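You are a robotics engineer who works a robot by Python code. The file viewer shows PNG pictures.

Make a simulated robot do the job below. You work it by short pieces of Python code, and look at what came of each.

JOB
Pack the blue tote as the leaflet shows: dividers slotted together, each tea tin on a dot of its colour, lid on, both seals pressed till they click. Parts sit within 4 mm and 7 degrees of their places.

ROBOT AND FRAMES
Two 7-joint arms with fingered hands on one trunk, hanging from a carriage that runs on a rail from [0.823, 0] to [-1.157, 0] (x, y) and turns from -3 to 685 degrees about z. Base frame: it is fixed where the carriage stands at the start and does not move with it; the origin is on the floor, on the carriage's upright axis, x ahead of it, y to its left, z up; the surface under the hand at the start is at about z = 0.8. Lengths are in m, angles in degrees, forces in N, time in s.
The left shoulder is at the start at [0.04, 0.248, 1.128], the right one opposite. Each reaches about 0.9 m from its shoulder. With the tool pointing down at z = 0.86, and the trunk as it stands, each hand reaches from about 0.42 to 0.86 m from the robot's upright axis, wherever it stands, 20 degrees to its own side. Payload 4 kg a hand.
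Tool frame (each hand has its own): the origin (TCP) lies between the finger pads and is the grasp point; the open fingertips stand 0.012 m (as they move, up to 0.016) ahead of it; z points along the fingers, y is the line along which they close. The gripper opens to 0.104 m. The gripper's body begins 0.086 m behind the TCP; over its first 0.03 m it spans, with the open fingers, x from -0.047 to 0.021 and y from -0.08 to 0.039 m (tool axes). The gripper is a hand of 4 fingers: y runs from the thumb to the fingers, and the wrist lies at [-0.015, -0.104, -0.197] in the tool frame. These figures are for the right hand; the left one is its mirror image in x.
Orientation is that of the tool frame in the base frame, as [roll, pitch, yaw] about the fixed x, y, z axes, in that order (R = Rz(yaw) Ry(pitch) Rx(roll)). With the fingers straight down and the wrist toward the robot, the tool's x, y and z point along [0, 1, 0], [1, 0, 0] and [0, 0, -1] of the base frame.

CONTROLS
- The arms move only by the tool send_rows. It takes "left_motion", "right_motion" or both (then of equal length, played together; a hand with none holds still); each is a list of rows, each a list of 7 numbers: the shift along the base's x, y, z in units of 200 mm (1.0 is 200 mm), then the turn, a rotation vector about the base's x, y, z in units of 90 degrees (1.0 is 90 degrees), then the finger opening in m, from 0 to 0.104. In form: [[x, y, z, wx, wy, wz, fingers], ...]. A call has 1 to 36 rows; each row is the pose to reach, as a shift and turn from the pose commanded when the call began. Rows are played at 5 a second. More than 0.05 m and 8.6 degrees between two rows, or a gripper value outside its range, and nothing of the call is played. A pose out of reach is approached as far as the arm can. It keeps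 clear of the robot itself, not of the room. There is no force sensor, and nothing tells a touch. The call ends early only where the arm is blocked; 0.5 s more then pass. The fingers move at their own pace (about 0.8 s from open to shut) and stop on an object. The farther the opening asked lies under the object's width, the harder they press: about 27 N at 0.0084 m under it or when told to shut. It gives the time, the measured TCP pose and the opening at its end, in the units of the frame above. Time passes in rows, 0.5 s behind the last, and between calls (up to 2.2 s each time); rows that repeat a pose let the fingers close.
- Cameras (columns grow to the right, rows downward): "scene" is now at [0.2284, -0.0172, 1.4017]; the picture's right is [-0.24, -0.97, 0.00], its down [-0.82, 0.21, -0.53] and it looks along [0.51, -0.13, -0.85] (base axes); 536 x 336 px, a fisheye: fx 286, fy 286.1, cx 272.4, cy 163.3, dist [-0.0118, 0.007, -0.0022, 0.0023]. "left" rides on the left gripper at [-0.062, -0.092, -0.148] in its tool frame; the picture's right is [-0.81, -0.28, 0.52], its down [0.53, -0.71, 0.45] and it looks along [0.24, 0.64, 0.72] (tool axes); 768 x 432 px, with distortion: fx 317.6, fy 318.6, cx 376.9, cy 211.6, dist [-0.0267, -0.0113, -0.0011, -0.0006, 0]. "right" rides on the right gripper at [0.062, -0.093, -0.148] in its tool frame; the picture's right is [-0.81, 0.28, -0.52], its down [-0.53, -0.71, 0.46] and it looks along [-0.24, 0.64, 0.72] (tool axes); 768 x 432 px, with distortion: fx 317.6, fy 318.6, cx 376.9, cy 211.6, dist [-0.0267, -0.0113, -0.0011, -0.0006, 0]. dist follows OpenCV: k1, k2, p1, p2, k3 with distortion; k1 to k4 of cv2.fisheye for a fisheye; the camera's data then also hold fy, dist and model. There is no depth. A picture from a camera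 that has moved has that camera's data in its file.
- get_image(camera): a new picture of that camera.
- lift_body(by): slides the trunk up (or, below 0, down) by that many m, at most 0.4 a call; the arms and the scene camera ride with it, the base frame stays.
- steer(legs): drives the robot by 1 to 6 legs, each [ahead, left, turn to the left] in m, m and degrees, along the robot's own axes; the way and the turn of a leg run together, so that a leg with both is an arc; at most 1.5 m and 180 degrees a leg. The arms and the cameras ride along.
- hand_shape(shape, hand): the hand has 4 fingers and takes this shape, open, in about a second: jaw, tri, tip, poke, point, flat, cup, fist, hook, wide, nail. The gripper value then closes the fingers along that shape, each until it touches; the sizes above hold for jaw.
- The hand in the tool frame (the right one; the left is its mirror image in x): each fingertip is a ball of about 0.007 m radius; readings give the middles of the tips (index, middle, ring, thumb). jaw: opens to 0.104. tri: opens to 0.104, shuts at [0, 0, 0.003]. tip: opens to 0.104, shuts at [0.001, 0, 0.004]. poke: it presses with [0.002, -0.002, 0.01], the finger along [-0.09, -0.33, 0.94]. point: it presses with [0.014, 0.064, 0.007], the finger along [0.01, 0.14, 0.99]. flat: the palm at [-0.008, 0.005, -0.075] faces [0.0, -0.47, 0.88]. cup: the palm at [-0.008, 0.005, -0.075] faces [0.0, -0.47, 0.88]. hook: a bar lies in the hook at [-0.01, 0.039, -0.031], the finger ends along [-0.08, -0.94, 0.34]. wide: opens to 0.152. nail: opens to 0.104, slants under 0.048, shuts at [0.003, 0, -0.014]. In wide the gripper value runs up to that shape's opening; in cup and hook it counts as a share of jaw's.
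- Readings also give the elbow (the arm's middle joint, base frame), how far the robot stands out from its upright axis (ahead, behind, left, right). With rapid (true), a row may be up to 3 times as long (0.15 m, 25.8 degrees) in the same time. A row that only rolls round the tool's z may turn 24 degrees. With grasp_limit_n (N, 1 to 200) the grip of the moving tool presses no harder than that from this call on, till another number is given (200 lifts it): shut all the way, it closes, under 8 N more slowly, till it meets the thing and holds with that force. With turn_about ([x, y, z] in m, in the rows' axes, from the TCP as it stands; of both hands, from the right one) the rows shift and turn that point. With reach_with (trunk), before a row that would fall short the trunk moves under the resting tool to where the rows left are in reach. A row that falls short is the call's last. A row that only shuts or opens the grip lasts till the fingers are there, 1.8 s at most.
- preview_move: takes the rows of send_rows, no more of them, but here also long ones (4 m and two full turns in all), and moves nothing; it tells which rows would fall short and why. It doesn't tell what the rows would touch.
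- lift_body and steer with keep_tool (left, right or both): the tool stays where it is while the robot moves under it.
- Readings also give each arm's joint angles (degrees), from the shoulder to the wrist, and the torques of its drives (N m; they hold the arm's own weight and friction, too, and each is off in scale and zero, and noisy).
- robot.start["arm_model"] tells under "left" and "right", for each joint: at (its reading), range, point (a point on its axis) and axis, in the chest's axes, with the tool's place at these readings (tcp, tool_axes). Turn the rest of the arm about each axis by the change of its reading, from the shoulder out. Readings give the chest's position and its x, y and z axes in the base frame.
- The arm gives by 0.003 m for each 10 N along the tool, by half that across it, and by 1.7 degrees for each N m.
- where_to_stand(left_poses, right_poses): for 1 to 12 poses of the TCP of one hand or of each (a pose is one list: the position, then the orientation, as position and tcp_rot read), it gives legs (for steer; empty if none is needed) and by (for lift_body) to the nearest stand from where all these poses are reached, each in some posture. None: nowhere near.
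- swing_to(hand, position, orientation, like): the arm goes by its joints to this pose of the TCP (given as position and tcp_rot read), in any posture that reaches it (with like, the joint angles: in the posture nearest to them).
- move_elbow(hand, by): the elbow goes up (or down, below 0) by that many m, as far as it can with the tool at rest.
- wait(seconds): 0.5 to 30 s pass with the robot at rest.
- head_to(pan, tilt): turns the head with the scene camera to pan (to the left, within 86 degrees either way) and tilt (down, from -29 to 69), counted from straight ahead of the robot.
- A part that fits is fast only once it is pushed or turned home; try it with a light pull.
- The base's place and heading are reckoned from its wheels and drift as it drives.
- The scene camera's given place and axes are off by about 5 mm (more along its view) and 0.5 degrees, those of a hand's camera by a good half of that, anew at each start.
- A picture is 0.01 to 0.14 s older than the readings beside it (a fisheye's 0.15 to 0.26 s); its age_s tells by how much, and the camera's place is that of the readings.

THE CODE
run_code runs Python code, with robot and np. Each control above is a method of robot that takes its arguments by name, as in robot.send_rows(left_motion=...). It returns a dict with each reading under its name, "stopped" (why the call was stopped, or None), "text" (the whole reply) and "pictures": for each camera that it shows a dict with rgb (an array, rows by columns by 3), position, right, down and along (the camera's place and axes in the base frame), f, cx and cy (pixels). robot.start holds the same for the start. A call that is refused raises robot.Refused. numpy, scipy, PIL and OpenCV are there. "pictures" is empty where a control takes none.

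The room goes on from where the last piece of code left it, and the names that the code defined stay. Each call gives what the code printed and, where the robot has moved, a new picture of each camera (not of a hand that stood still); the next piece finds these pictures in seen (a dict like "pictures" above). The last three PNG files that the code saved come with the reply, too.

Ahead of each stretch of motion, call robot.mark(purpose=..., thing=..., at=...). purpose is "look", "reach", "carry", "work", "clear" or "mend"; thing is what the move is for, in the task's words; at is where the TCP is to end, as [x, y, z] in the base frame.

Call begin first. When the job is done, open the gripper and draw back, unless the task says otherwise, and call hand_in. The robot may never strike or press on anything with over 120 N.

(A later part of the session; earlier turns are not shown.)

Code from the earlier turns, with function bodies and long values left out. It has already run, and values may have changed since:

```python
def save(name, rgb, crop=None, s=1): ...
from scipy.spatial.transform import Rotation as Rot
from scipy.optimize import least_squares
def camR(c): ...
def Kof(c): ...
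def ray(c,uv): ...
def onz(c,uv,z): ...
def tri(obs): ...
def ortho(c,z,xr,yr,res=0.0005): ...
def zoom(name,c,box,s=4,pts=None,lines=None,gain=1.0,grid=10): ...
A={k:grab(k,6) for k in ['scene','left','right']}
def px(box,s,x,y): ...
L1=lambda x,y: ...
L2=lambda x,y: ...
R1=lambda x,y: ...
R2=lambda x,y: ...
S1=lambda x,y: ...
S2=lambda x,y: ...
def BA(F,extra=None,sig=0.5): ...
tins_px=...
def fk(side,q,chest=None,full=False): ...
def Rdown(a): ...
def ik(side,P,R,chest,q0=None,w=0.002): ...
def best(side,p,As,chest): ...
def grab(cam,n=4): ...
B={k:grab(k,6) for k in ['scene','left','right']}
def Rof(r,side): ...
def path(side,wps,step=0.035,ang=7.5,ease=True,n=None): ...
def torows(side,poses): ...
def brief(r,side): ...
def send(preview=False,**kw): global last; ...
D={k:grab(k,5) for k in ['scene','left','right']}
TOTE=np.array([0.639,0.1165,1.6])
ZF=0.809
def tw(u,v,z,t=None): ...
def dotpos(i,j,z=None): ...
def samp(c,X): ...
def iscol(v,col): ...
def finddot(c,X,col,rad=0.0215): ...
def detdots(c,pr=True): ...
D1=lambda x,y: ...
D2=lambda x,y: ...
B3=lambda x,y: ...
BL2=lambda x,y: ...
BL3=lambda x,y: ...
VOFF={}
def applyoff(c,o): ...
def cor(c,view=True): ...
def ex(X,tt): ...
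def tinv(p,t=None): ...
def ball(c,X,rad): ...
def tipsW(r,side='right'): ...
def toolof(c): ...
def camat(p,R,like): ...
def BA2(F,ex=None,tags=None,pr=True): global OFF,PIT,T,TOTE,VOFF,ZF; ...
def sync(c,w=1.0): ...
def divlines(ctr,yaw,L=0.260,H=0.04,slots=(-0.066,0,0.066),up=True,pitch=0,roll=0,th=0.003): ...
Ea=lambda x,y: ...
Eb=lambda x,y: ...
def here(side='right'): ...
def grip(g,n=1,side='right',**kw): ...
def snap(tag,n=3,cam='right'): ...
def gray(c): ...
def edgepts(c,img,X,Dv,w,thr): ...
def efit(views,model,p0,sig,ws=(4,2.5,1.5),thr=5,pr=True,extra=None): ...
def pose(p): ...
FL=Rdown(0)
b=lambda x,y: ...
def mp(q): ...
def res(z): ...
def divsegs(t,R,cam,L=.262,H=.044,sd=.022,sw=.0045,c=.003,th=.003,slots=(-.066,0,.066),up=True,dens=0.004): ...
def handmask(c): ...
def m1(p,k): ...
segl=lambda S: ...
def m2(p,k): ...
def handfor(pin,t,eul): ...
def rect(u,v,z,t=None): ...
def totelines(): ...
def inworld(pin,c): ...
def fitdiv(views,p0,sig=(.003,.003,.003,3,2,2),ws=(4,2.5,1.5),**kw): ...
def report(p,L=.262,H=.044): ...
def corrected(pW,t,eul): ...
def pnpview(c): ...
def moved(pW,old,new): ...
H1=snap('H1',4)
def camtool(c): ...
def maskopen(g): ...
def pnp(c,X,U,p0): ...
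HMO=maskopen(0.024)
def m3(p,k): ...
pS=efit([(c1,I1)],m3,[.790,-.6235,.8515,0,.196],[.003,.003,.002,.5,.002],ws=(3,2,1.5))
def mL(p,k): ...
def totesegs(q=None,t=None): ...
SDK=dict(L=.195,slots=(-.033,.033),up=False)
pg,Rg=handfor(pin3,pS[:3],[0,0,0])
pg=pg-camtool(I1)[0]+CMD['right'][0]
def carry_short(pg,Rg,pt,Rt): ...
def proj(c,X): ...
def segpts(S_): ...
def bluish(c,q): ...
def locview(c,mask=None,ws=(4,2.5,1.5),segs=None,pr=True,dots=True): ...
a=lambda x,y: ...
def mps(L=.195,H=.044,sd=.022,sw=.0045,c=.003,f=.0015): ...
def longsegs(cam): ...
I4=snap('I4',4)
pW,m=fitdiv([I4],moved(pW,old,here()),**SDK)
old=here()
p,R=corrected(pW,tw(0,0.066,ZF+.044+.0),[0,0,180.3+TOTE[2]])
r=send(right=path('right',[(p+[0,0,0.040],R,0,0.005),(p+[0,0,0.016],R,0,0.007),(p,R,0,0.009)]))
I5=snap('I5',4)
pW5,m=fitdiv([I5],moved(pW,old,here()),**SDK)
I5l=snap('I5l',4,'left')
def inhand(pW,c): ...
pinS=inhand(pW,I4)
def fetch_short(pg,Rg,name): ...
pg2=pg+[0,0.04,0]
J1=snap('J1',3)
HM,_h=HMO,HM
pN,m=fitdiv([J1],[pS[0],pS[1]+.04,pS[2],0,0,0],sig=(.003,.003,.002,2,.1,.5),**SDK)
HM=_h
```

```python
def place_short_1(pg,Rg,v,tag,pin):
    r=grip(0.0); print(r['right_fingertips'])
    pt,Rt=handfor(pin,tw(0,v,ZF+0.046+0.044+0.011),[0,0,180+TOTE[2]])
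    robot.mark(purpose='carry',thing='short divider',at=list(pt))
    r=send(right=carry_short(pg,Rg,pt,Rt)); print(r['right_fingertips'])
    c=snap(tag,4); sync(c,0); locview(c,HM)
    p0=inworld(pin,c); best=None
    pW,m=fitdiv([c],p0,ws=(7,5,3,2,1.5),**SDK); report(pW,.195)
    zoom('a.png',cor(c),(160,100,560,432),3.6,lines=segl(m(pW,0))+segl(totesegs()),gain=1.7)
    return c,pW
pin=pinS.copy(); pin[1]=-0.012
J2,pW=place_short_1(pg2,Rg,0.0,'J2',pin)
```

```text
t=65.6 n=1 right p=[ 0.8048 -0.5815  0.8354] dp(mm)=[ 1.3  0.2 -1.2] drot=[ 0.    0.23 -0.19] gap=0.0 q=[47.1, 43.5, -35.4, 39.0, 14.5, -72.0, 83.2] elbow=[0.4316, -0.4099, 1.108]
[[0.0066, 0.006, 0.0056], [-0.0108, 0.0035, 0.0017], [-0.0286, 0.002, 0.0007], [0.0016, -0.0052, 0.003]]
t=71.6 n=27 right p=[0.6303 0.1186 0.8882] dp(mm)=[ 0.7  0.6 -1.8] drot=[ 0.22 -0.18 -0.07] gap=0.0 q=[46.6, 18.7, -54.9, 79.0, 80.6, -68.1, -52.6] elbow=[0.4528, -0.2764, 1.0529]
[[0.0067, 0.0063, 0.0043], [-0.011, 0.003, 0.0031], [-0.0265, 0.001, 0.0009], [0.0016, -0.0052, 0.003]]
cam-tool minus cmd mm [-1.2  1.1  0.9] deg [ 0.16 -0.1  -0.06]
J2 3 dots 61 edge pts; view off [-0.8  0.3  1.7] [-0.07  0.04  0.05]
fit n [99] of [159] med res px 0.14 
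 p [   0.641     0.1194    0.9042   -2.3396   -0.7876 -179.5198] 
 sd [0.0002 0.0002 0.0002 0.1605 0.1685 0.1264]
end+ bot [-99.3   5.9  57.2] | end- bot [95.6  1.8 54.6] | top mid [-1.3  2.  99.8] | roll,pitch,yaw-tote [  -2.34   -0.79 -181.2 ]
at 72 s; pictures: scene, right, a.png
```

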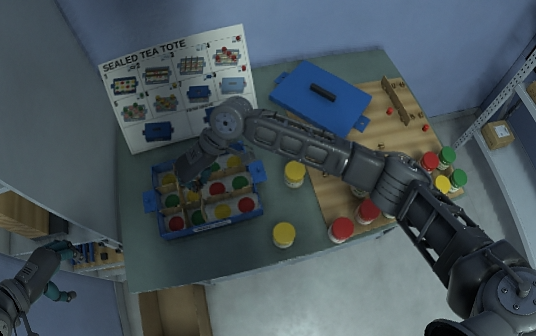

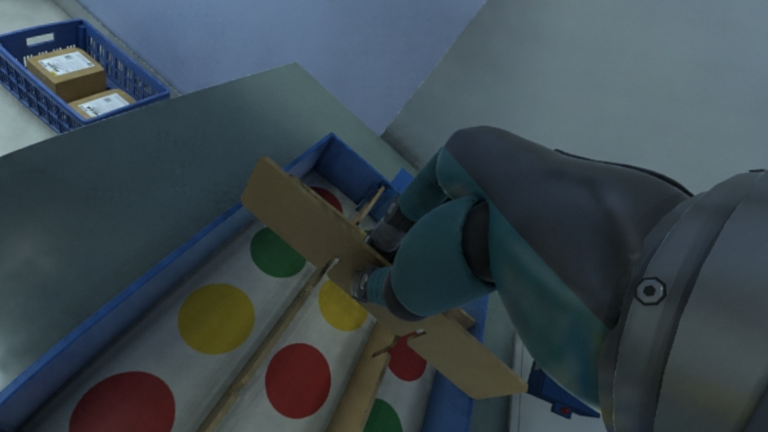

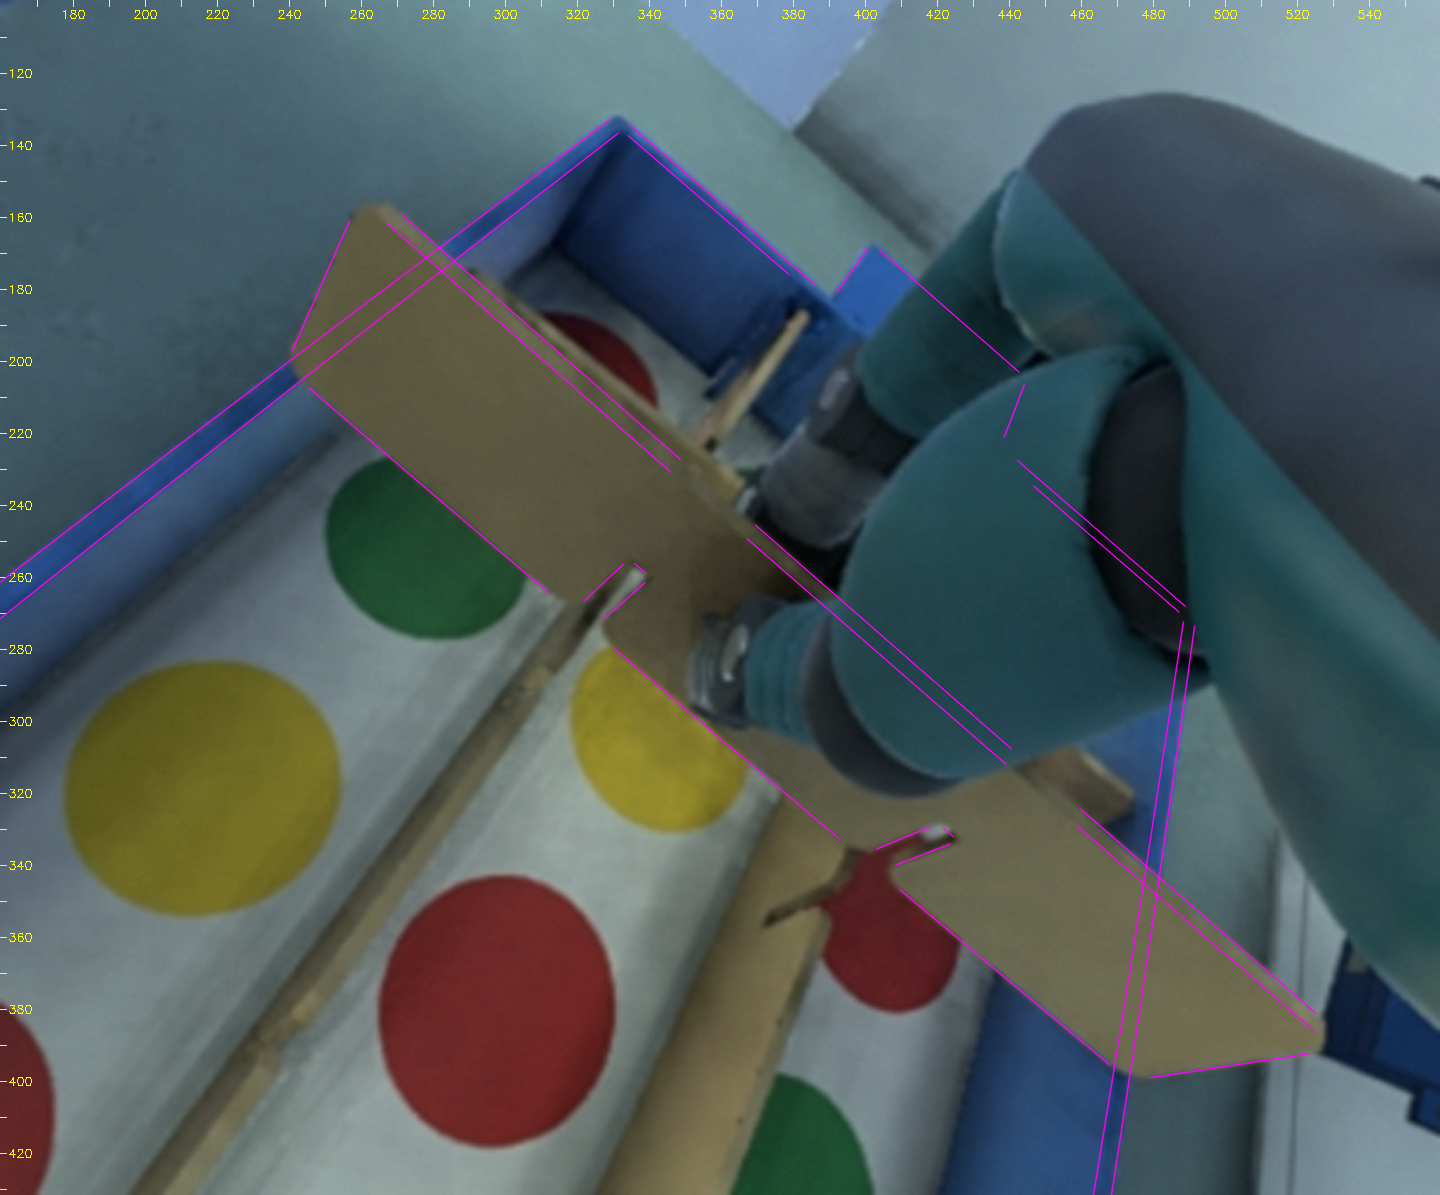

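```python
def place_short_2(pW,v,tag):
    old=here(); p,R=corrected(pW,tw(0,v,ZF+.044+.030),[0,0,180.2+TOTE[2]])
    robot.mark(purpose='carry',thing='short divider',at=list(p-[0,0,0.03]))
    r=send(right=path('right',[(p+[0,0,0.021],R,0,0.004),(p,R,0,0.008)]))
    c=snap(tag,4); locview(c,HM); pW,m=fitdiv([c],moved(pW,old,here()),**SDK); report(pW,.195); return c,pW
def place_short_3(pW,v,tag):
    old=here(); p,R=corrected(pW,tw(0,v,ZF+.044),[0,0,180.2+TOTE[2]])
    r=send(right=path('right',[(p+[0,0,0.024],R,0,0.006),(p,R,0,0.008)]))
    c=snap(tag,4); locview(c,HM); pW,m=fitdiv([c],moved(pW,old,here()),**SDK); report(pW,.195)
    zoom('a.png',cor(c),(160,100,560,432),3.6,gain=1.8); return c,pW
J3,pW=place_short_2(pW,0,'J3')
q=tinv(pW[:3])
if abs(q[0])<0.002 and abs(q[1])<0.0025 and abs(pW[3])<1.5 and abs(q[2]-ZF-.074)<0.003: J4,pW4=place_short_3(pW,0,'J4')
```

```text
t=73.2 n=6 right p=[0.6327 0.1156 0.8654] dp(mm)=[1.5 0.4 1.3] drot=[ 0.11 -0.33 -0.16] gap=0.0 q=[47.3, 18.2, -57.8, 76.2, 80.1, -67.2, -54.8] elbow=[0.4567, -0.2693, 1.0553]
J3 2 dots 66 edge pts; view off [-0.  -1.2  0.4] [-0.05  0.06  0.2 ]
fit n [106] of [159] med res px 0.12 
 p [   0.6426    0.1169    0.8796    0.1313   -0.0125 -178.0076] 
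 sd [0.0001 0.0002 0.0002 0.1503 0.1414 0.1033]
end+ bot [-97.2  -1.1  31.2] | end- bot [97.8 -0.1 31.2] | top mid [ 0.3 -0.5 75.2] | roll,pitch,yaw-tote [   0.13   -0.01 -179.69]
t=74.9 n=6 right p=[0.6315 0.1171 0.8336] dp(mm)=[0.6 1.4 0.7] drot=[-0.02 -0.32  0.05] gap=0.0 q=[45.6, 16.7, -58.2, 72.4, 79.7, -65.0, -58.4] elbow=[0.4493, -0.2637, 1.0465]
J4 1 dots 66 edge pts; view off [ 0.7 -0.9  2.4] [0.2  0.02 0.06]
fit n [90] of [159] med res px 0.12 
 p [   0.6419    0.1183    0.8472    0.7171    0.3119 -177.8878] 
 sd [0.0004 0.0003 0.0003 0.2333 0.2887 0.2456]
end+ bot [-97.6  -0.3  -1.7] | end- bot [97.4  1.1 -0.6] | top mid [-0.3  0.9 42.8] | roll,pitch,yaw-tote [   0.72    0.31 -179.57]
at 75 s; pictures: scene, right, a.png
```

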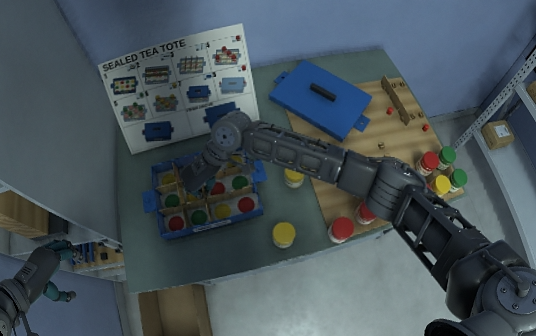

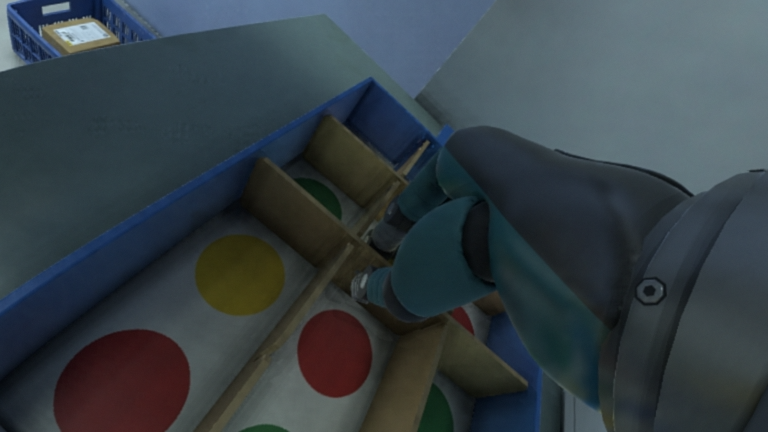

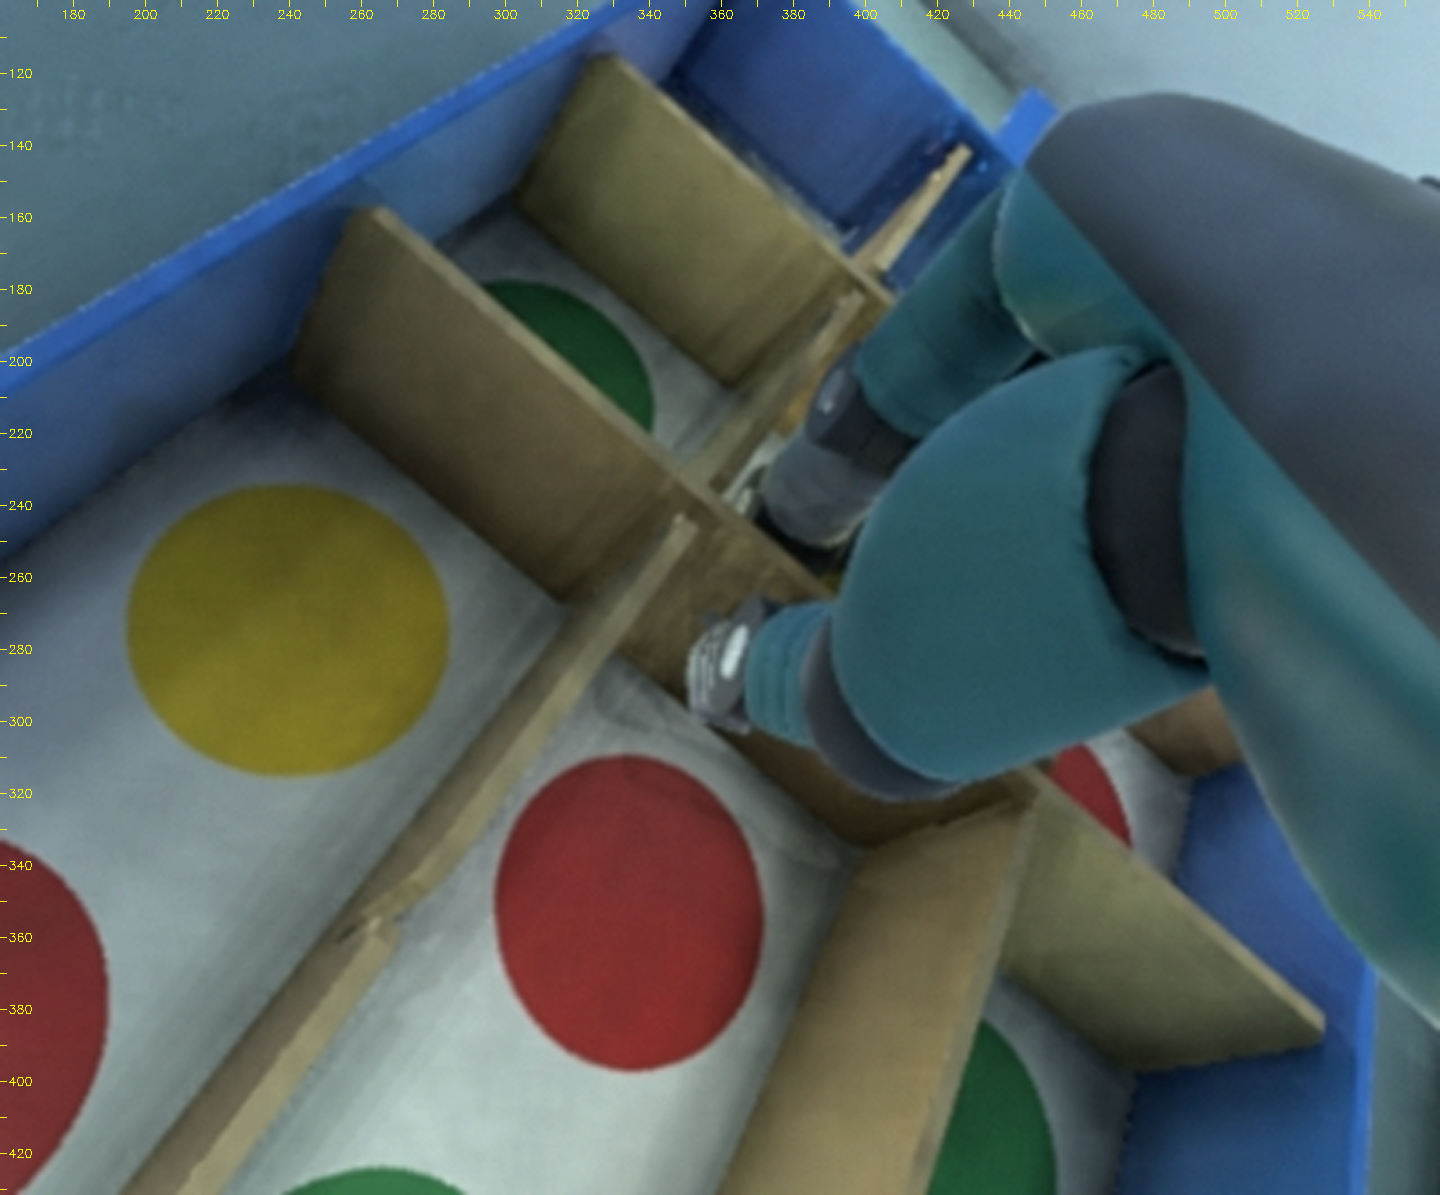

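```python
pinS2=inhand(pW,J3)
pg3=pg+[-0.001,0.08,0]
K0=fetch_short(pg3,Rg,'K0')
K1=snap('K1',3); sync(K1,0); HM,_h=HMO,HM
pN,m=fitdiv([K1],[pS[0],pS[1]+.08,pS[2],0,0,0],sig=(.003,.003,.002,2,.1,.5),**SDK); HM=_h; pk=inhand(pN,K1); print(pk,pinS2)
```

```text
t=76.8 n=3 right p=[0.6323 0.1153 0.8711] dp(mm)=[ 1.4 -0.4 -1.8] drot=[-0.02 -0.32 -0.05] gap=0.0237 q=[47.4, 18.3, -57.2, 77.2, 79.7, -68.0, -54.0] elbow=[0.4547, -0.2731, 1.0542]
t=82.5 n=27 right p=[ 0.8022 -0.5407  0.8347] dp(mm)=[-0.3  1.  -1.9] drot=[0.08 0.35 0.21] gap=0.0237 q=[43.1, 43.6, -34.4, 48.4, 13.7, -77.8, 87.0] elbow=[0.4232, -0.4137, 1.0935]
cam-tool minus cmd mm [-1.2 -0.1 -1.4] deg [0.17 0.28 0.18]
fit n [84] of [159] med res px 0.11 
 p [ 0.7915 -0.5427  0.8519 -0.1799  0.0451 -0.1063] 
 sd [0.0002 0.0002 0.0002 0.1749 0.1132 0.098 ]
[-0.0003 -0.01    0.0165  2.652  -0.2232 78.6986] [-0.0016 -0.0121  0.0156  4.0246  1.0894 78.1989]
at 83 s; pictures: scene, right
```

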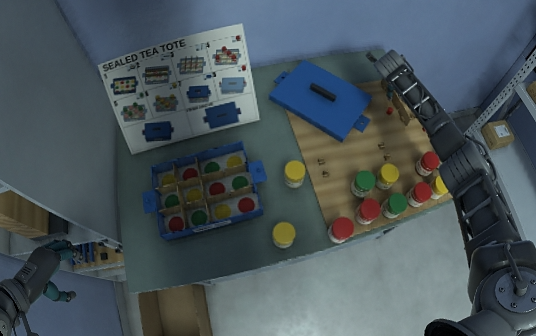

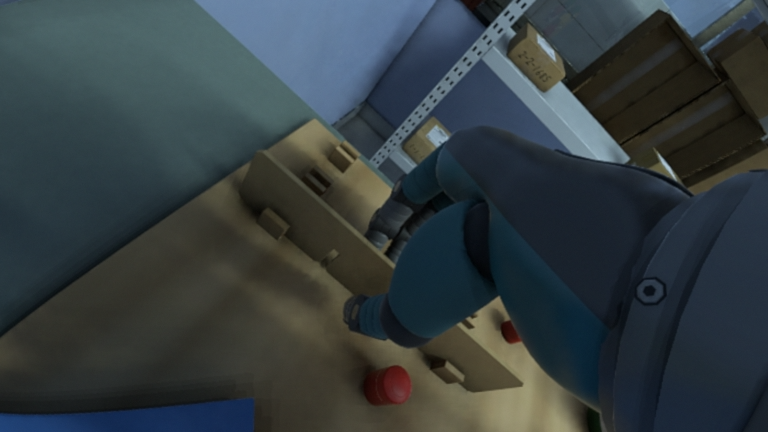

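```python
pin=(pinS+pinS2)/2; pin[1]=-0.010; pin[2]=0.016
K2,pW=place_short_1(pg3,Rg,-0.066,'K2',pin)
```

```text
t=84.2 n=1 right p=[ 0.8024 -0.5409  0.8351] dp(mm)=[-0.1  0.8 -1.5] drot=[0.02 0.13 0.21] gap=0.0002 q=[43.1, 43.6, -34.4, 48.4, 13.7, -77.8, 87.0] elbow=[0.4232, -0.4137, 1.0935]
[[0.0078, 0.0085, 0.0036], [-0.0088, 0.0047, 0.0036], [-0.0268, 0.0026, 0.0006], [0.0015, -0.0059, 0.0024]]
t=90.1 n=27 right p=[0.6358 0.0526 0.89  ] dp(mm)=[2.1 0.5 0.3] drot=[ 0.37 -0.04 -0.1 ] gap=0.0001 q=[43.9, 27.2, -51.9, 85.2, 83.3, -70.7, -55.3] elbow=[0.4416, -0.3223, 1.0554]
[[0.0078, 0.0085, 0.0036], [-0.0086, 0.0039, 0.0033], [-0.027, 0.001, -0.0005], [0.0021, -0.0045, 0.0032]]
cam-tool minus cmd mm [ 0.7  0.7 -0.6] deg [ 0.2  -0.1  -0.27]
K2 3 dots 89 edge pts; view off [-0.3 -0.5  0.3] [-0.01  0.08  0.09]
fit n [98] of [159] med res px 0.14 
 p [   0.6425    0.0524    0.9062   -2.1439   -0.3679 -183.1219] 
 sd [0.0002 0.0001 0.0002 0.1542 0.1526 0.1157]
end+ bot [-99.  -55.1  58.5] | end- bot [ 95.3 -71.5  57.2] | top mid [ -1.7 -65.  101.8] | roll,pitch,yaw-tote [  -2.14   -0.37 -184.8 ]
at 90 s; pictures: scene, right, a.png
```

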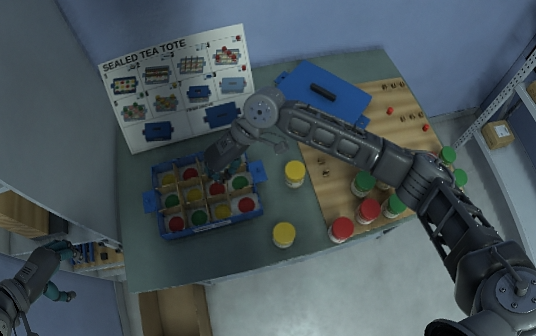

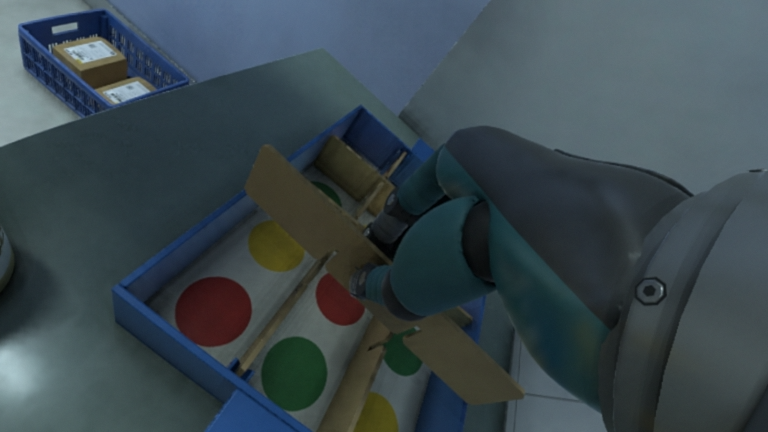

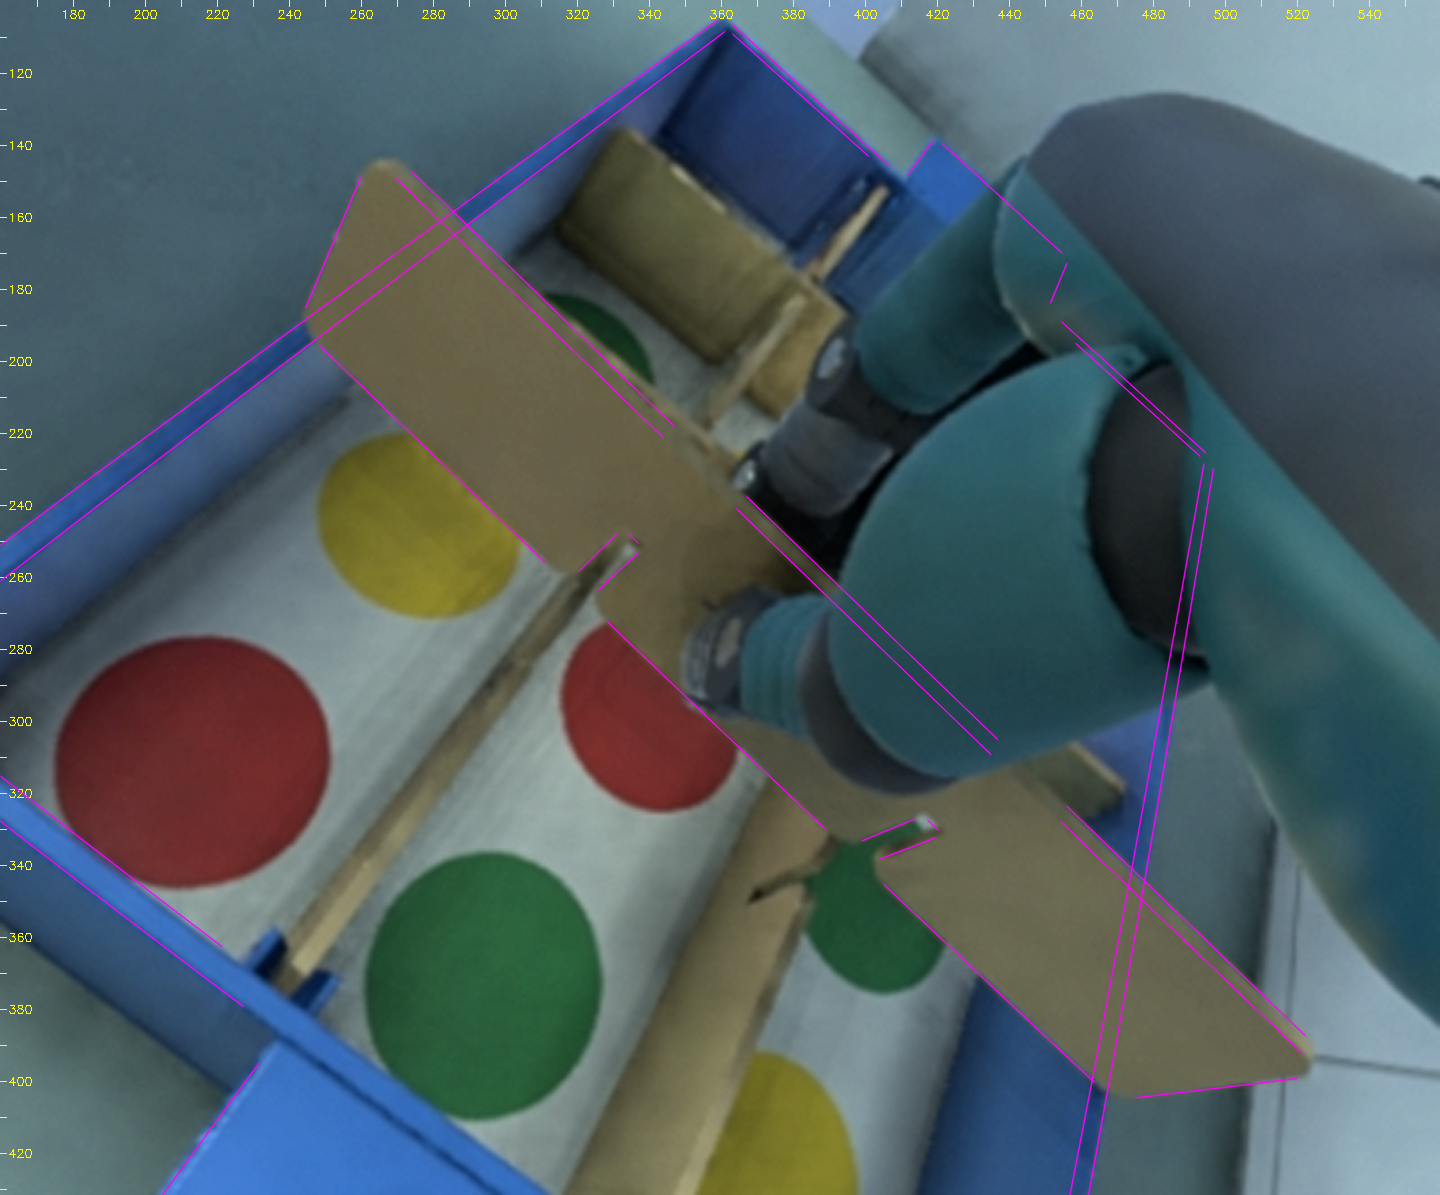

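```python
def place_short_2(pW,v,tag):
    old=here(); p,R=corrected(pW,tw(0,v,ZF+.044+.030),[0,0,180.2+TOTE[2]])
    robot.mark(purpose='carry',thing='short divider',at=list(p-[0,0,0.03]))
    r=send(right=path('right',[(p+[0,0,0.021],R,0,0.003),(p,R,0,0.008)]))
    c=snap(tag,4); locview(c,HM); pW,m=fitdiv([c],moved(pW,old,here()),**SDK); report(pW,.195); return c,pW
K3,pW=place_short_2(pW,-0.066,'K3')
q=tinv(pW[:3])
if abs(q[0])<0.002 and abs(q[1]+.066)<0.0025 and abs(pW[3])<1.5 and abs(q[2]-ZF-.074)<0.003: K4,pW4=place_short_3(pW,-0.066,'K4')
```

```text
t=91.8 n=7 right p=[0.6363 0.05   0.8618] dp(mm)=[ 0.7  0.3 -0. ] drot=[-0.09  0.    0.02] gap=0.0001 q=[45.5, 25.1, -55.0, 79.4, 84.3, -72.5, -62.1] elbow=[0.4481, -0.3116, 1.0587]
K3 2 dots 87 edge pts; view off [1.  1.  1.7] [0.02 0.19 0.25]
fit n [98] of [159] med res px 0.13 
 p [   0.6444    0.0518    0.8781    0.4954   -0.7487 -177.227 ] 
 sd [0.0002 0.0002 0.0002 0.1502 0.1873 0.1431]
end+ bot [-97.9 -67.9  31. ] | end- bot [ 97.1 -64.2  28.4] | top mid [  0.2 -65.7  73.7] | roll,pitch,yaw-tote [   0.5    -0.75 -178.91]
t=93.1 n=5 right p=[0.6347 0.051  0.832 ] dp(mm)=[-0.9  1.3 -0. ] drot=[ 0.42  0.11 -0.09] gap=0.0001 q=[42.9, 24.5, -55.1, 77.3, 83.3, -69.1, -64.9] elbow=[0.4335, -0.3111, 1.0457]
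K4 0 dots 95 edge pts; view off [-0.1  0.4  1.3] [ 0.04 -0.09  0.09]
fit n [81] of [159] med res px 0.11 
 p [   0.6433    0.0523    0.8473    0.6112    0.4944 -178.5281] 
 sd [0.0002 0.0002 0.0002 0.1888 0.1627 0.1308]
end+ bot [-98.1 -65.2  -1.9] | end- bot [ 96.9 -65.9  -0.2] | top mid [ -0.9 -65.1  42.9] | roll,pitch,yaw-tote [   0.61    0.49 -180.21]
at 93 s; pictures: scene, right, a.png
```

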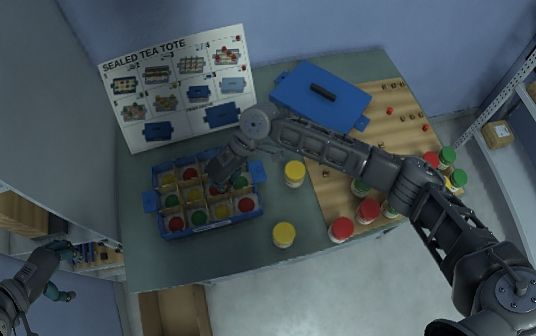

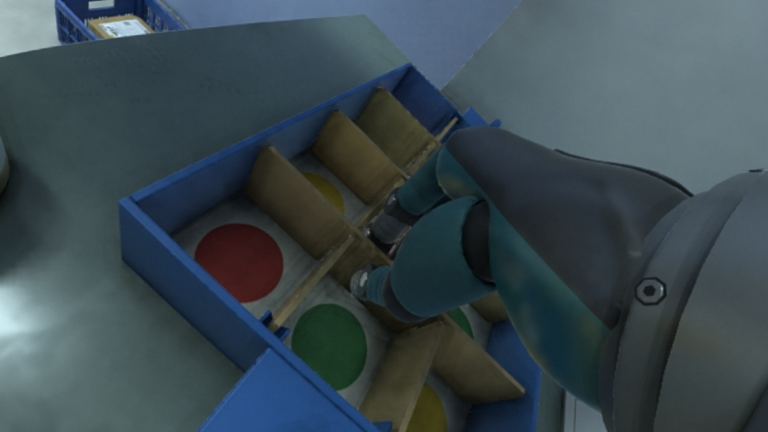

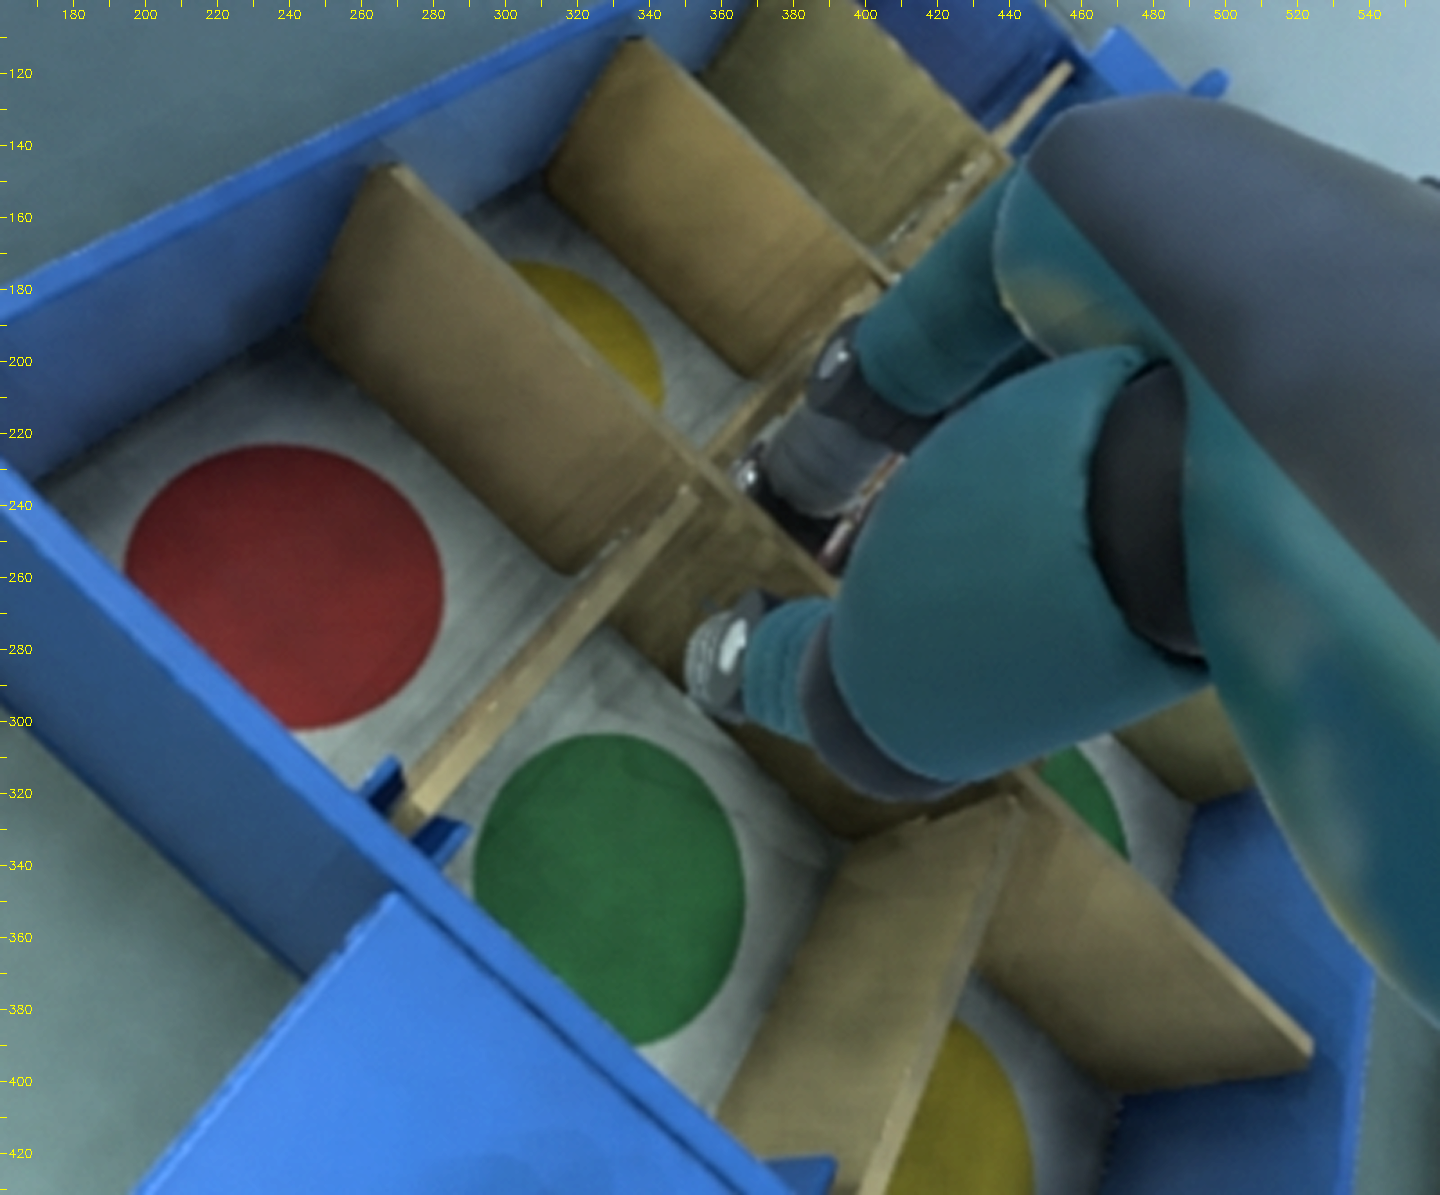

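```python
def tinsegs(cam,x,y,zt,rad=.028,H=.065,R=None,toponly=False,nseg=36):
    """silhouette of a tin with the middle of its top at x,y,zt"""
    t=np.array([x,y,zt]); R=np.eye(3) if R is None else R
    e=R.T@(cam-t); dist=np.hypot(e[0],e[1]); az=np.arctan2(e[1],e[0]); half=np.arccos(min(rad/dist,1.0)) if dist>rad else 0.
    S_=[]; pt=lambda a,z,r_=rad:R@np.array([r_*np.cos(a),r_*np.sin(a),z])+t
    aa=np.linspace(az+half,az+2*np.pi-half,nseg//2+7)
    for a0,a1 in zip(aa[:-1],aa[1:]):
        am=(a0+a1)/2; S_.append((pt(am,-.0006,rad-.0004)-R@np.array([-np.sin(am),np.cos(am),0])*.001,pt(am,-.0006,rad-.0004)+R@np.array([-np.sin(am),np.cos(am),0])*.001,1))
    if not toponly:
        aa=np.linspace(az-half,az+half,13)
        for a0,a1 in zip(aa[:-1],aa[1:]):
            am=(a0+a1)/2; S_.append((pt(am,-H+.0006,rad-.0008)-R@np.array([-np.sin(am),np.cos(am),0])*.001,pt(am,-H+.0006,rad-.0008)+R@np.array([-np.sin(am),np.cos(am),0])*.001,1))
        for s in (-1,1): S_.append((pt(az+s*half,-.003),pt(az+s*half,-H+.003),8))
    return S_
vs=[(cor(c),c) for c in (A['right'],B['right'],A['left'],H1,D['scene'])]
mt=lambda p,k:tinsegs(vs[k][0]['position'],*p)
pY=efit(vs,mt,[.6172,-.1267,.868,.0275,.066],[.003,.003,.003,.002,.004],ws=(5,3,2,1.5))
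zoom('a.png',cor(H1),(0,0,170,160),6,lines=segl(mt(pY,3)),gain=1.3)
zoom('b.png',cor(A['left']),(480,170,580,260),9,lines=segl(mt(pY,2)))
```

```text
fit n [52, 51, 52, 40, 51] of [52, 52, 52, 52, 52] med res px 0.32 
 p [ 0.6191 -0.1278  0.8683  0.0266  0.0604] 
 sd [0.0001 0.0001 0.0002 0.0001 0.0006]
at 93 s; pictures: a.png, b.png
```

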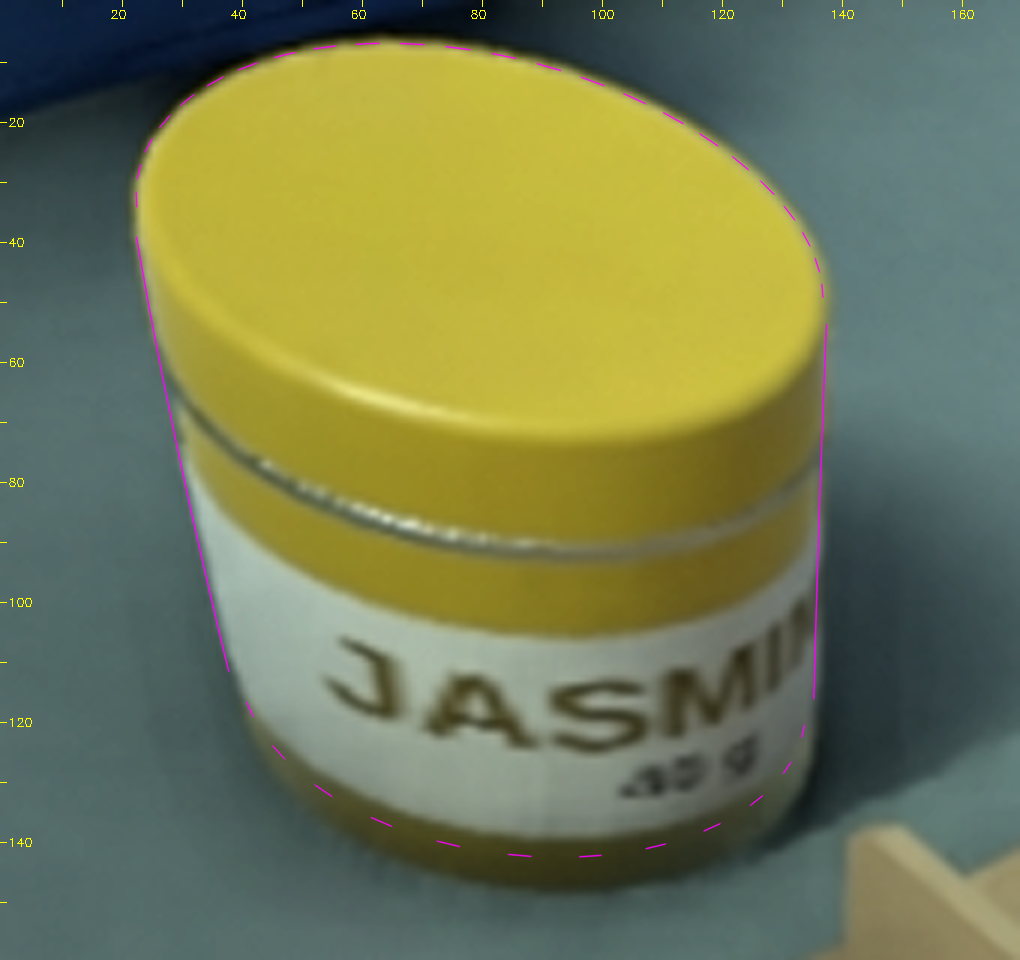

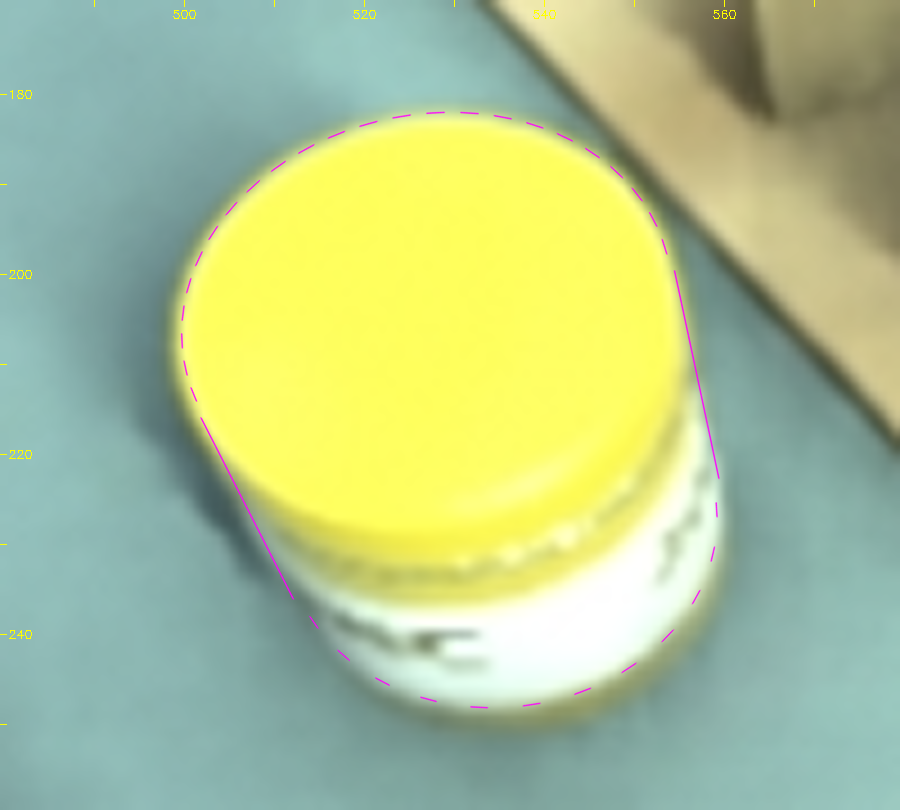

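```python
TR,TH=0.0268,0.068
def colat(c,q,col):
    im=gray(c); H,W=im.shape[:2]; v=im[np.clip(np.round(q[:,1]).astype(int),0,H-1),np.clip(np.round(q[:,0]).astype(int),0,W-1)]
    r_,g,b=v.T
    if col=='R': return (r_>1.7*g)&(r_>1.6*b)
    if col=='G': return (g>1.45*r_)&(g>1.25*b)
    return (r_>1.75*b)&(g>1.6*b)&(r_<1.35*g)
def fittin(views,p0,col,sig=(.004,.004,.003),ws=(6,3,2),pr=True,sides=True):
    p0=np.array(p0,float); p=p0.copy(); sig=np.array(sig); cs=[cor(c) for c in views]
    def model(p,cc):
        S_=tinsegs(cc['position'],*p[:3],TR,TH,toponly=True)
        if sides:
            e=cc['position']-p[:3]; d=np.hypot(e[0],e[1])
            if d>TR*1.5:
                az=np.arctan2(e[1],e[0]); h=np.arccos(TR/d)
                for s in (-1,1):
                    o=p[:3]+TR*np.array([np.cos(az+s*h),np.sin(az+s*h),0]); S_.append((o-[0,0,.003],o-[0,0,.02],4))
        return segpts(S_)
    for w in ws:
        M=[]
        for c,cc in zip(views,cs):
            X,Dv=model(p,cc); ww=max(w*(0.5 if c['name']=='scene' else 1),1.5); q,n,ok=edgepts(cc,gray(c),X,Dv,ww,5)
            ctr=proj(cc,p[:3]-[0,0,.005])[0]; sg=np.sign(((q-ctr)*n).sum(1))[:,None]
            ok&=colat(c,q-2*sg*n,col)&~colat(c,q+2.5*sg*n,col)
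            if c.get('mask') is not None:
                qi=np.clip(np.round(q).astype(int),0,[767,431]); ok&=~c['mask'][qi[:,1],qi[:,0]]
            M.append((q,n,ok))
        def res(z):
            pp=p0+z*sig; r=[z]
            for cc,(q,n,ok) in zip(cs,M):
                X=model(pp,cc)[0]
                if len(X)==len(q): r.append(((proj(cc,X)-q)*n).sum(1)[ok]/0.7)
                else: r.append(np.zeros(ok.sum()))
            return np.concatenate(r)
        s=least_squares(res,(p-p0)/sig,loss='soft_l1'); p=p0+s.x*sig
    if pr: print(col,np.round(p,4),'n',[int(m[2].sum()) for m in M],'res',np.round(np.median(np.abs(s.fun[3:]))*.7,2) if len(s.fun)>3 else None)
    return p
TINS={}
sc=cor(A['scene'])
for k,pp in tins_px.items():
    z=0.8683 if k in('Y1','Y2') else 0.876
    p0=onz(sc,S1(*pp)[1],z)[0]; print(k,np.round(p0,4),end=' -> ')
    TINS[k]=fittin([A['right'],B['right'],A['left'],A['scene'],B['scene'],H1],p0,k[0])
def circ(p,r_=TR): th=np.linspace(0,2*np.pi,25); return np.array(p)+r_*np.c_[np.cos(th),np.sin(th),0*th]
zoom('a.png',cor(A['right']),(0,80,440,432),3,lines=[circ(p) for p in TINS.values()],gain=1.3)
zoom('b.png',cor(A['scene']),(240,110,480,225),6,lines=[circ(p) for p in TINS.values()],gain=1.3)
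```

```text
Y1 [ 0.4668 -0.0555  0.8683] -> Y [ 0.4691 -0.0551  0.8674] n [6, 0, 23, 32, 32, 0] res 0.21
Y2 [ 0.6173 -0.1267  0.8683] -> Y [ 0.619  -0.1277  0.8681] n [32, 32, 32, 32, 32, 30] res 0.29
R1 [ 0.4384 -0.1919  0.876 ] -> R [ 0.4393 -0.1935  0.875 ] n [30, 5, 11, 32, 32, 0] res 0.23
R2 [ 0.4627 -0.2755  0.876 ] -> R [ 0.4633 -0.2775  0.8747] n [32, 9, 0, 32, 32, 0] res 0.22
G1 [ 0.5381 -0.2935  0.876 ] -> G [ 0.54   -0.2944  0.876 ] n [32, 24, 12, 32, 32, 24] res 0.47
Y3 [ 0.5379 -0.3676  0.876 ] -> Y [ 0.5402 -0.3706  0.8745] n [30, 5, 0, 27, 30, 9] res 0.2
G2 [ 0.4554 -0.3561  0.876 ] -> G [ 0.4555 -0.3579  0.8745] n [32, 0, 0, 32, 31, 0] res 0.18
R3 [ 0.4617 -0.4425  0.876 ] -> R [ 0.4616 -0.4462  0.8736] n [32, 0, 0, 30, 32, 0] res 0.19
Y4 [ 0.4608 -0.517   0.876 ] -> Y [ 0.4607 -0.5195  0.8754] n [3, 0, 0, 29, 30, 0] res 0.13
G3 [ 0.4609 -0.5907  0.876 ] -> G [ 0.4623 -0.5986  0.8712] n [20, 0, 0, 32, 32, 0] res 0.22
R4 [ 0.5379 -0.514   0.876 ] -> R [ 0.5385 -0.52    0.8752] n [24, 0, 0, 32, 32, 0] res 0.17
G4 [ 0.5384 -0.5905  0.876 ] -> G [ 0.5385 -0.5925  0.8764] n [0, 0, 0, 32, 32, 0] res 0.21
at 93 s; pictures: a.png, b.png
```

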